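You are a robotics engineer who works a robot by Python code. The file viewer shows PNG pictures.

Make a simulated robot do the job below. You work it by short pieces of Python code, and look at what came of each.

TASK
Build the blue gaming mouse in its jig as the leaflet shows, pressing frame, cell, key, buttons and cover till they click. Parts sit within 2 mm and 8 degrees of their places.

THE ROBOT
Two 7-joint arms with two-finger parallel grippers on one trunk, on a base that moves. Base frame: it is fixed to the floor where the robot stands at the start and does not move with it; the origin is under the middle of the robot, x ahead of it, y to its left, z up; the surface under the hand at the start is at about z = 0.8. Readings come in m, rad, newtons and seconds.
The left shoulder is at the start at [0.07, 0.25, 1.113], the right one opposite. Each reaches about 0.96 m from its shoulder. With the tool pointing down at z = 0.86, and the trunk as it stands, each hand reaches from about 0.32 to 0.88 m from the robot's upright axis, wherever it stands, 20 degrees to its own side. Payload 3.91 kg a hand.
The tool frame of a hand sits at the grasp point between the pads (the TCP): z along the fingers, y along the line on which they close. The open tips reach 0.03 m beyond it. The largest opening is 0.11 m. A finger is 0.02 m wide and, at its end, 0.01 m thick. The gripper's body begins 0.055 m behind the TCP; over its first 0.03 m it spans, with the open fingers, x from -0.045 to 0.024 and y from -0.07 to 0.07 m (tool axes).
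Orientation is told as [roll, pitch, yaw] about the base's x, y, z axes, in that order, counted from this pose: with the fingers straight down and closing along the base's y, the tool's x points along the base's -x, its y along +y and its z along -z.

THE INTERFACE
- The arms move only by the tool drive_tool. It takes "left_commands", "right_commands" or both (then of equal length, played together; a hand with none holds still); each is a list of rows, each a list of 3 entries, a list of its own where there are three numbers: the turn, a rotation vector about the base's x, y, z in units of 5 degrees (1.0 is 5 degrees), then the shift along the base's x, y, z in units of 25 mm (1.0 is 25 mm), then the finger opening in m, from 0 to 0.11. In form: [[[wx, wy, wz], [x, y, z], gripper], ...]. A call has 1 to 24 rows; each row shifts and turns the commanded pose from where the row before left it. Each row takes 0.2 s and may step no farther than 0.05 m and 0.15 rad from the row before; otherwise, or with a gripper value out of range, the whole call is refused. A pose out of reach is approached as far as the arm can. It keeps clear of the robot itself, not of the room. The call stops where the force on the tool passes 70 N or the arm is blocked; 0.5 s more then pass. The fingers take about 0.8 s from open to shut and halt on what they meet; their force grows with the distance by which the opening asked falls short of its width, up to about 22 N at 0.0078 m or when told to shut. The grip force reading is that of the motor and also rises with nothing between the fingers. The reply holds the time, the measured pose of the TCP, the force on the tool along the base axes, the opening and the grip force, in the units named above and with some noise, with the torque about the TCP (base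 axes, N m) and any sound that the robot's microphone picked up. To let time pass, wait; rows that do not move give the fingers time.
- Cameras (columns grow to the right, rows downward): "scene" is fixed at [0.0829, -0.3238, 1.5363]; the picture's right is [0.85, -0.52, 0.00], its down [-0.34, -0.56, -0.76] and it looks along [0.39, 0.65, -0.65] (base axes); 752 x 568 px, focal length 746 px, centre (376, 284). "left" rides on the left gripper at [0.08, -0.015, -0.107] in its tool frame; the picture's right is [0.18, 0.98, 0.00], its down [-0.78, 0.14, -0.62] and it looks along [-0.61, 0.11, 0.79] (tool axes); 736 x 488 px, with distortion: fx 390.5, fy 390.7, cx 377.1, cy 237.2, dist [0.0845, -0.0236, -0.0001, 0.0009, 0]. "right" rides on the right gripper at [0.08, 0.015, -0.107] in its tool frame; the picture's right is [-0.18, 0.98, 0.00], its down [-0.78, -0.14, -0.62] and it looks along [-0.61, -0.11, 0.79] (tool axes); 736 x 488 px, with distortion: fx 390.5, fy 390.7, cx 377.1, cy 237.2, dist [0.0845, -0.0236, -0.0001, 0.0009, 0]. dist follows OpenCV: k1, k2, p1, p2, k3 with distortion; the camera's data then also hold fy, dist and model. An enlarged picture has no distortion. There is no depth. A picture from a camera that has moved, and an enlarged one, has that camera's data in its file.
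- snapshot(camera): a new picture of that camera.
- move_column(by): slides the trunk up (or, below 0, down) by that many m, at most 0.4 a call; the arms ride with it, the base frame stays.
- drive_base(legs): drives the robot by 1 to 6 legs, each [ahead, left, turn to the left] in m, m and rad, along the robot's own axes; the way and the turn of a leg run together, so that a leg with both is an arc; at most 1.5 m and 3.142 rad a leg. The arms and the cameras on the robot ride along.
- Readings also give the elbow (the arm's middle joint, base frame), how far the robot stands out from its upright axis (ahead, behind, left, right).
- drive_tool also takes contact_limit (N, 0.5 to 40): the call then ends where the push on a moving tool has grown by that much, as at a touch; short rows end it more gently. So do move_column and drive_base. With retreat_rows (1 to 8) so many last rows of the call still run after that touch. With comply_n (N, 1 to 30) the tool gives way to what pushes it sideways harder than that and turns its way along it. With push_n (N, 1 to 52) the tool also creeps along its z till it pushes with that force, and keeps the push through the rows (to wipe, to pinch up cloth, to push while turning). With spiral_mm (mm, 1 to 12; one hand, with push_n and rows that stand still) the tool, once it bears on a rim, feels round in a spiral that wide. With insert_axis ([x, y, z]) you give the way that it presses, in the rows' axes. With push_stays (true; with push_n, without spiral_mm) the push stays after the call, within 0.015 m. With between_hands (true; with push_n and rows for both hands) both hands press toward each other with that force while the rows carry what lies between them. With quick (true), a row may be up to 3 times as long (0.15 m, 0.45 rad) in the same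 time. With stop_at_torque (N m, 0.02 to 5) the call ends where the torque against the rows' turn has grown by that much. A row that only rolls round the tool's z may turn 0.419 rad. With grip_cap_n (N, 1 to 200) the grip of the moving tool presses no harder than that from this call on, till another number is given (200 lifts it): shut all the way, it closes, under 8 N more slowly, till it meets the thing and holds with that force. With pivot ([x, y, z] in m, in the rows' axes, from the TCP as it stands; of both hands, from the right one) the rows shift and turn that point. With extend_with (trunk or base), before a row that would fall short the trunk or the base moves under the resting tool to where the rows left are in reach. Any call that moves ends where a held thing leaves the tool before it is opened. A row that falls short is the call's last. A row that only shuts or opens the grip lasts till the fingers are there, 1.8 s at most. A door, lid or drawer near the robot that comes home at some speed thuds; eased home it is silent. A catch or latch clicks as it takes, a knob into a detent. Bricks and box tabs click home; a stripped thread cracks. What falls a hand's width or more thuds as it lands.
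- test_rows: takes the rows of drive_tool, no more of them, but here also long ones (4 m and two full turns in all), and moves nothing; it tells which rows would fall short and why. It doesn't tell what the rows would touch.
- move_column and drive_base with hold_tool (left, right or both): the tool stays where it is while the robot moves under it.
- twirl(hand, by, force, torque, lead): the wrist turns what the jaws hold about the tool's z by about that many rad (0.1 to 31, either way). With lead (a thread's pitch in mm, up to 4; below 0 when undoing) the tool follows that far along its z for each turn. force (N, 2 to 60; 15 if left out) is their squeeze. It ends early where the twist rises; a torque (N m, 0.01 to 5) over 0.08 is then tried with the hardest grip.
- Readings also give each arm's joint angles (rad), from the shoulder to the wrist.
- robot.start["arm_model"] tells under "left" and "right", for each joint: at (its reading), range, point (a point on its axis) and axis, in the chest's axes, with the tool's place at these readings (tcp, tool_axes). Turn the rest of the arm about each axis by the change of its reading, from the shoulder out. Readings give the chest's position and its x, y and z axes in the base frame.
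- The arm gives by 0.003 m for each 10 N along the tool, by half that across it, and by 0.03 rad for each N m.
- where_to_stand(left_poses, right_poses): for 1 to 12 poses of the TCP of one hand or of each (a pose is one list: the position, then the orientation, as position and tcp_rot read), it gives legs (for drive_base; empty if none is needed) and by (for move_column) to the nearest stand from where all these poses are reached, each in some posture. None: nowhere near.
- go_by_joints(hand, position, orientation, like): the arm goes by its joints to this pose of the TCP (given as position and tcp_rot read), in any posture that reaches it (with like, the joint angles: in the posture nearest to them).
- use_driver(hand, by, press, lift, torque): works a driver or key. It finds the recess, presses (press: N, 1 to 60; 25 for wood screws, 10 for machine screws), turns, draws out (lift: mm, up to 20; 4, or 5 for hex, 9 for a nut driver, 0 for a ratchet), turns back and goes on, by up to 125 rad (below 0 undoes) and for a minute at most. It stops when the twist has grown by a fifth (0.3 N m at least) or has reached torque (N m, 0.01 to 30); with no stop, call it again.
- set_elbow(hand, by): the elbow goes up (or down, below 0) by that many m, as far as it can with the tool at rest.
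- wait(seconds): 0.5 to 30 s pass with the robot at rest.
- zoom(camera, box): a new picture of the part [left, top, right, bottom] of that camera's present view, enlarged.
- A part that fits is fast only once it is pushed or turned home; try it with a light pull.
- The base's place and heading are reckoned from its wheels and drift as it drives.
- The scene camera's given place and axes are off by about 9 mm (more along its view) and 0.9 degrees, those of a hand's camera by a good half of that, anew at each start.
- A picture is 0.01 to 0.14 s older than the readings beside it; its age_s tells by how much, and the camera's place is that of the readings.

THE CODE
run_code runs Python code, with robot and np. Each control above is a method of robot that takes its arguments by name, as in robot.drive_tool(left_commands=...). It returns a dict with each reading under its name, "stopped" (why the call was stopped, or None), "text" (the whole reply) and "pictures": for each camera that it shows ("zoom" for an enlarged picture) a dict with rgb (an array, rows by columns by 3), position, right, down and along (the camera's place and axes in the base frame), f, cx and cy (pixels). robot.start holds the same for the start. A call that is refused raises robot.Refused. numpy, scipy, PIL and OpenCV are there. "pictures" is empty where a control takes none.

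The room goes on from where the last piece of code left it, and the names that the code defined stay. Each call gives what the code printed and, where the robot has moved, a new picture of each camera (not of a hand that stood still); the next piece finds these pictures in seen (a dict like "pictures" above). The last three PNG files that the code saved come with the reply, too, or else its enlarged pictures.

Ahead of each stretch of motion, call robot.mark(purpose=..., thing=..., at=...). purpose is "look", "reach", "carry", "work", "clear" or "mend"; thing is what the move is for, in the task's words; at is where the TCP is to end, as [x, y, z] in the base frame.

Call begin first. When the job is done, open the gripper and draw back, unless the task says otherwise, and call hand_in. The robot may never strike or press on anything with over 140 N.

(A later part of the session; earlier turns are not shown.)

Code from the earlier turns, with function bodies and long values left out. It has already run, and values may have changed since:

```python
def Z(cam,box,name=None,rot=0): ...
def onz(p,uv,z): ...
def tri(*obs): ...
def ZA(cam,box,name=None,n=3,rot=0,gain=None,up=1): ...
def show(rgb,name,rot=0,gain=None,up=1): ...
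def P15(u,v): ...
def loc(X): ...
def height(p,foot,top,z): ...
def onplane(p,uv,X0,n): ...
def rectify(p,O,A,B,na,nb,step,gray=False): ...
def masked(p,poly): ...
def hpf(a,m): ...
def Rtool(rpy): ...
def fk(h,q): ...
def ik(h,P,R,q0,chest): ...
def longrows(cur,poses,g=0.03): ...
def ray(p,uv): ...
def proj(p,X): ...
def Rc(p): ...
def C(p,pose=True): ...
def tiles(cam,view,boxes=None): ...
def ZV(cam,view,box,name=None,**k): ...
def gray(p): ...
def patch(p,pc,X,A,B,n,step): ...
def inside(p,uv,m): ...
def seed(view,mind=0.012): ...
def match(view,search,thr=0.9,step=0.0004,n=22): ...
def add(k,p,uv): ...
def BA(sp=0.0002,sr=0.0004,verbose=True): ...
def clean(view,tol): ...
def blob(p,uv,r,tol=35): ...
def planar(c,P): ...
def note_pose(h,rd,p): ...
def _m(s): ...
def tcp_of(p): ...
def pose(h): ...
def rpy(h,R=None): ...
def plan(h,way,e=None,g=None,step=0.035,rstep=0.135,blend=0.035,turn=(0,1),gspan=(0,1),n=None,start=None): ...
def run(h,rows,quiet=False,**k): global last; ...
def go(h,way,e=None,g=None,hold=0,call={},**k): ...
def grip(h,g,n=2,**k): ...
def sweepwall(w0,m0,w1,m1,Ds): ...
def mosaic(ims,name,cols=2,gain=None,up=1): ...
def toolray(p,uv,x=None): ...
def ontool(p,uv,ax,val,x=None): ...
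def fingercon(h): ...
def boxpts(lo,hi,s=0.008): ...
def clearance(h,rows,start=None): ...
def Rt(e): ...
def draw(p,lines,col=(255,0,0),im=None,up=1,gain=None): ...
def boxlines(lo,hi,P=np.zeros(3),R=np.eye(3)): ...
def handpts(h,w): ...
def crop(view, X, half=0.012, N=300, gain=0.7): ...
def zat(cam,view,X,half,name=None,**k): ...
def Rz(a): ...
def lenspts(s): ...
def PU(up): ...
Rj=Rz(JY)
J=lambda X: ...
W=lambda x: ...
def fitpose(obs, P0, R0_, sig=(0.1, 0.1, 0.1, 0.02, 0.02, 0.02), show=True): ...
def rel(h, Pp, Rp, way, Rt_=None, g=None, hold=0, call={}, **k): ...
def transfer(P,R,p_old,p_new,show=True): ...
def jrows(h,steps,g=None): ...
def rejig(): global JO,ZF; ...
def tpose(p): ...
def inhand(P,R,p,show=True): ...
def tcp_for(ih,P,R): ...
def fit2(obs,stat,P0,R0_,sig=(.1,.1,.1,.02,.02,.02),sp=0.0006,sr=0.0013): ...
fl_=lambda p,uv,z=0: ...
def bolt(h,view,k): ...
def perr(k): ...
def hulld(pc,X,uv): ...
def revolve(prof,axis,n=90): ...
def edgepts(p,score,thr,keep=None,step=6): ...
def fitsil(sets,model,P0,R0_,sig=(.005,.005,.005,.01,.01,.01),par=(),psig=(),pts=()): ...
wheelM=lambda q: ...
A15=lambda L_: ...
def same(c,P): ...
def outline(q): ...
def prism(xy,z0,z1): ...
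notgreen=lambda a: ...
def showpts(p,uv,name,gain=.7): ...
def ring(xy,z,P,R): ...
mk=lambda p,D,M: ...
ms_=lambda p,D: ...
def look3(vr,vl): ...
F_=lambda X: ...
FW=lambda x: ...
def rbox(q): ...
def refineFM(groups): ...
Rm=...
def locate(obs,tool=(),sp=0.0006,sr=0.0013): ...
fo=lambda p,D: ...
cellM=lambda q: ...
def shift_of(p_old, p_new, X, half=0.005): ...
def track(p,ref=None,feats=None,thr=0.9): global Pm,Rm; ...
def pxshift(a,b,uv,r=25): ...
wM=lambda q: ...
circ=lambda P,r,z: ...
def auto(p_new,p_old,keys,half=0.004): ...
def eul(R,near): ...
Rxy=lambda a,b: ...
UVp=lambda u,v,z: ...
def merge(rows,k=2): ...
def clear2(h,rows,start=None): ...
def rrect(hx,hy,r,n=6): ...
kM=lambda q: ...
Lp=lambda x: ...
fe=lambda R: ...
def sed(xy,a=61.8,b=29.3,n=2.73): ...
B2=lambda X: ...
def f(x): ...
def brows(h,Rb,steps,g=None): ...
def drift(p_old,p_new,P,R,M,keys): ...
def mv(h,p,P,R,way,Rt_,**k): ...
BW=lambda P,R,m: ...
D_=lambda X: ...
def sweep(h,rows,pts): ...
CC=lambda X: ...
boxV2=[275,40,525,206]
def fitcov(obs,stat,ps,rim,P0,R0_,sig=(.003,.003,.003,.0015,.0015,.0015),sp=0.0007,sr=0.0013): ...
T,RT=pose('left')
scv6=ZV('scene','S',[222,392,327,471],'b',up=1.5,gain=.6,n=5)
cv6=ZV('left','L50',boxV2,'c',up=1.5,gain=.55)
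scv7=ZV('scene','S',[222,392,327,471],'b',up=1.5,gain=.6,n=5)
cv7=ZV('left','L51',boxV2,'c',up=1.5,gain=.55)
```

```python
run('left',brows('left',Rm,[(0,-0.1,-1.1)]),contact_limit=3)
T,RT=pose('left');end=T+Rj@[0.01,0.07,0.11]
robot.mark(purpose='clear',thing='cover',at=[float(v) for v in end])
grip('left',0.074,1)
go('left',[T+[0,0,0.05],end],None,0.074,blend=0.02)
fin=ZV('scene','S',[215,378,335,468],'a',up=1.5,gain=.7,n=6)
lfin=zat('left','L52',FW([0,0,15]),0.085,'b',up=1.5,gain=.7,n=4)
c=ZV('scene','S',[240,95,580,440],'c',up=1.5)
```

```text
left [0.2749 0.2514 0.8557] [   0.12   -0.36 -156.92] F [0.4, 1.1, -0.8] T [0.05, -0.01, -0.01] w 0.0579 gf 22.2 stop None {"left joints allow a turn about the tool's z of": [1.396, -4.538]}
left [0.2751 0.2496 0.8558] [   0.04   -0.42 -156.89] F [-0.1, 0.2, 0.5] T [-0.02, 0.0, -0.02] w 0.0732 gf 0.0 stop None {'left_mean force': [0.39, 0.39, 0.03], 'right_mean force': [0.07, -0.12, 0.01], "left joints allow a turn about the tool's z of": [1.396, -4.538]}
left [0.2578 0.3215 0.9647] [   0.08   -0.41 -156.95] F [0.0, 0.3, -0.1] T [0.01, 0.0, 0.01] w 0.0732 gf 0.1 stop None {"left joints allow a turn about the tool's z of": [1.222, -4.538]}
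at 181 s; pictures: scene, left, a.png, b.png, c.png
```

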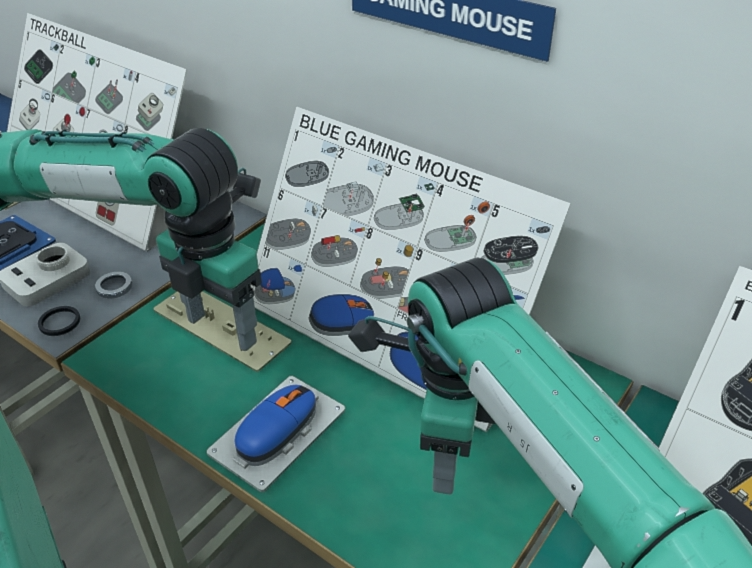

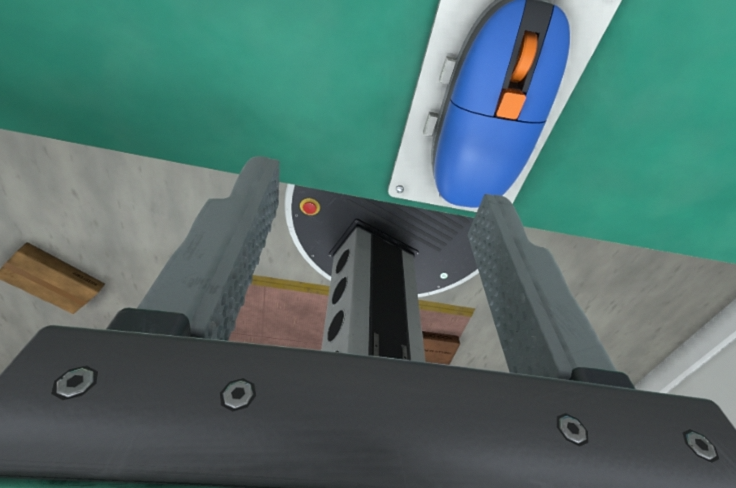

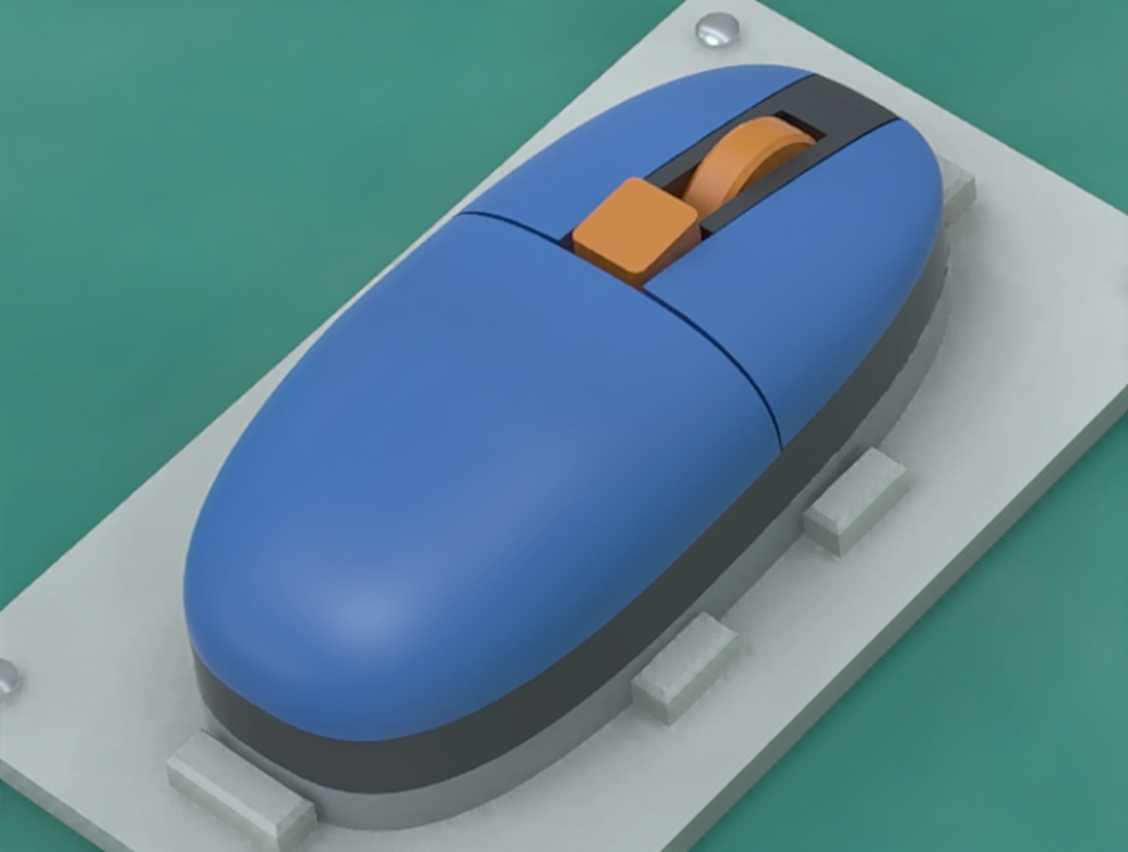

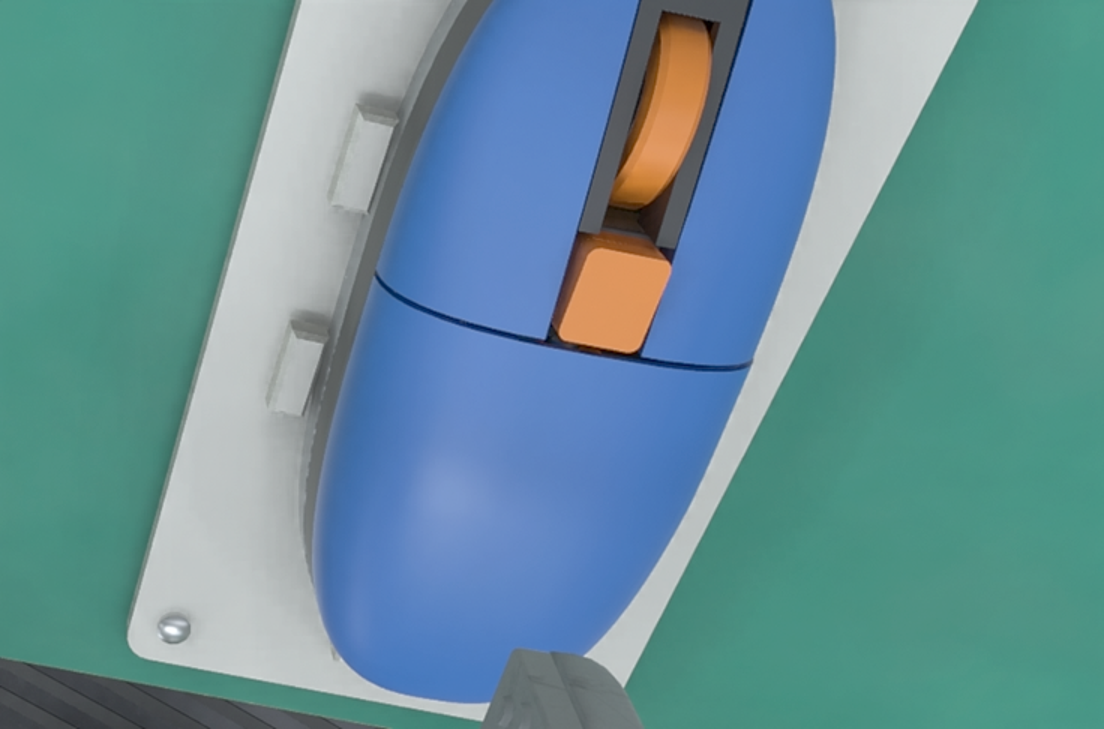

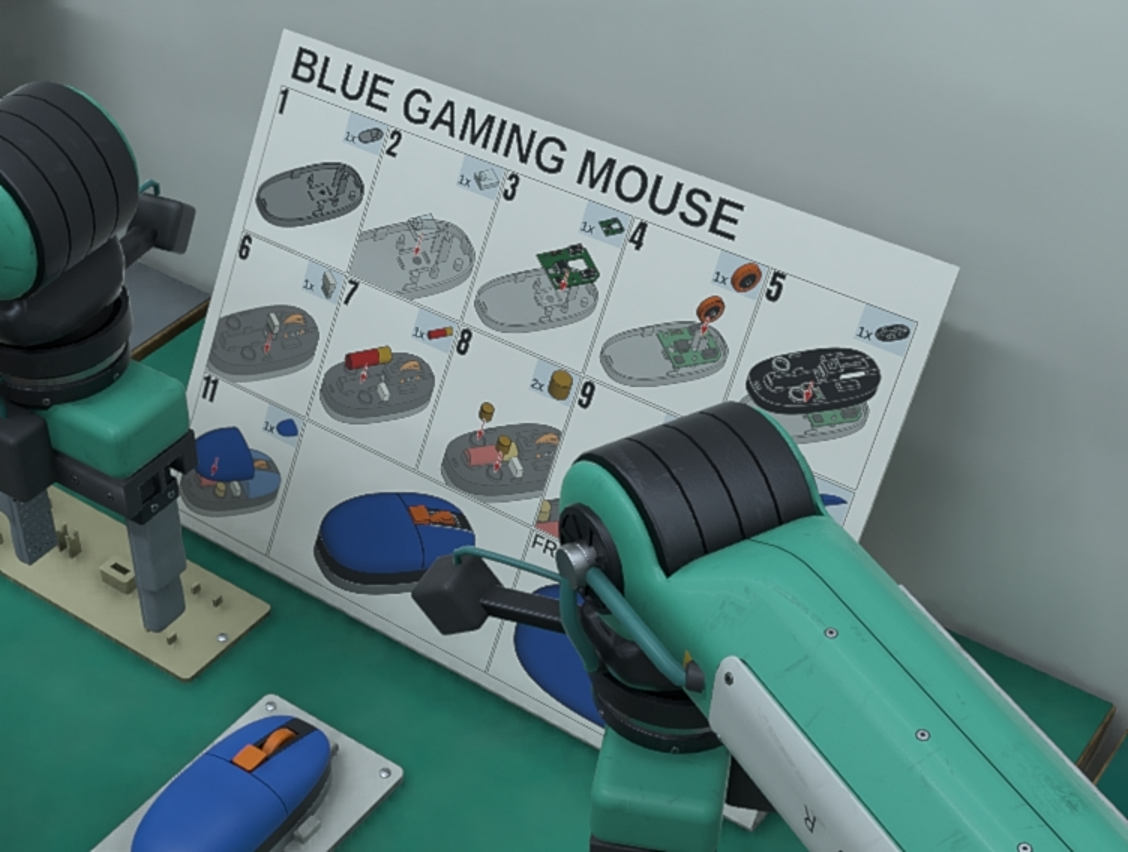

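Request:
hand_in()

```text
Handed in.
```

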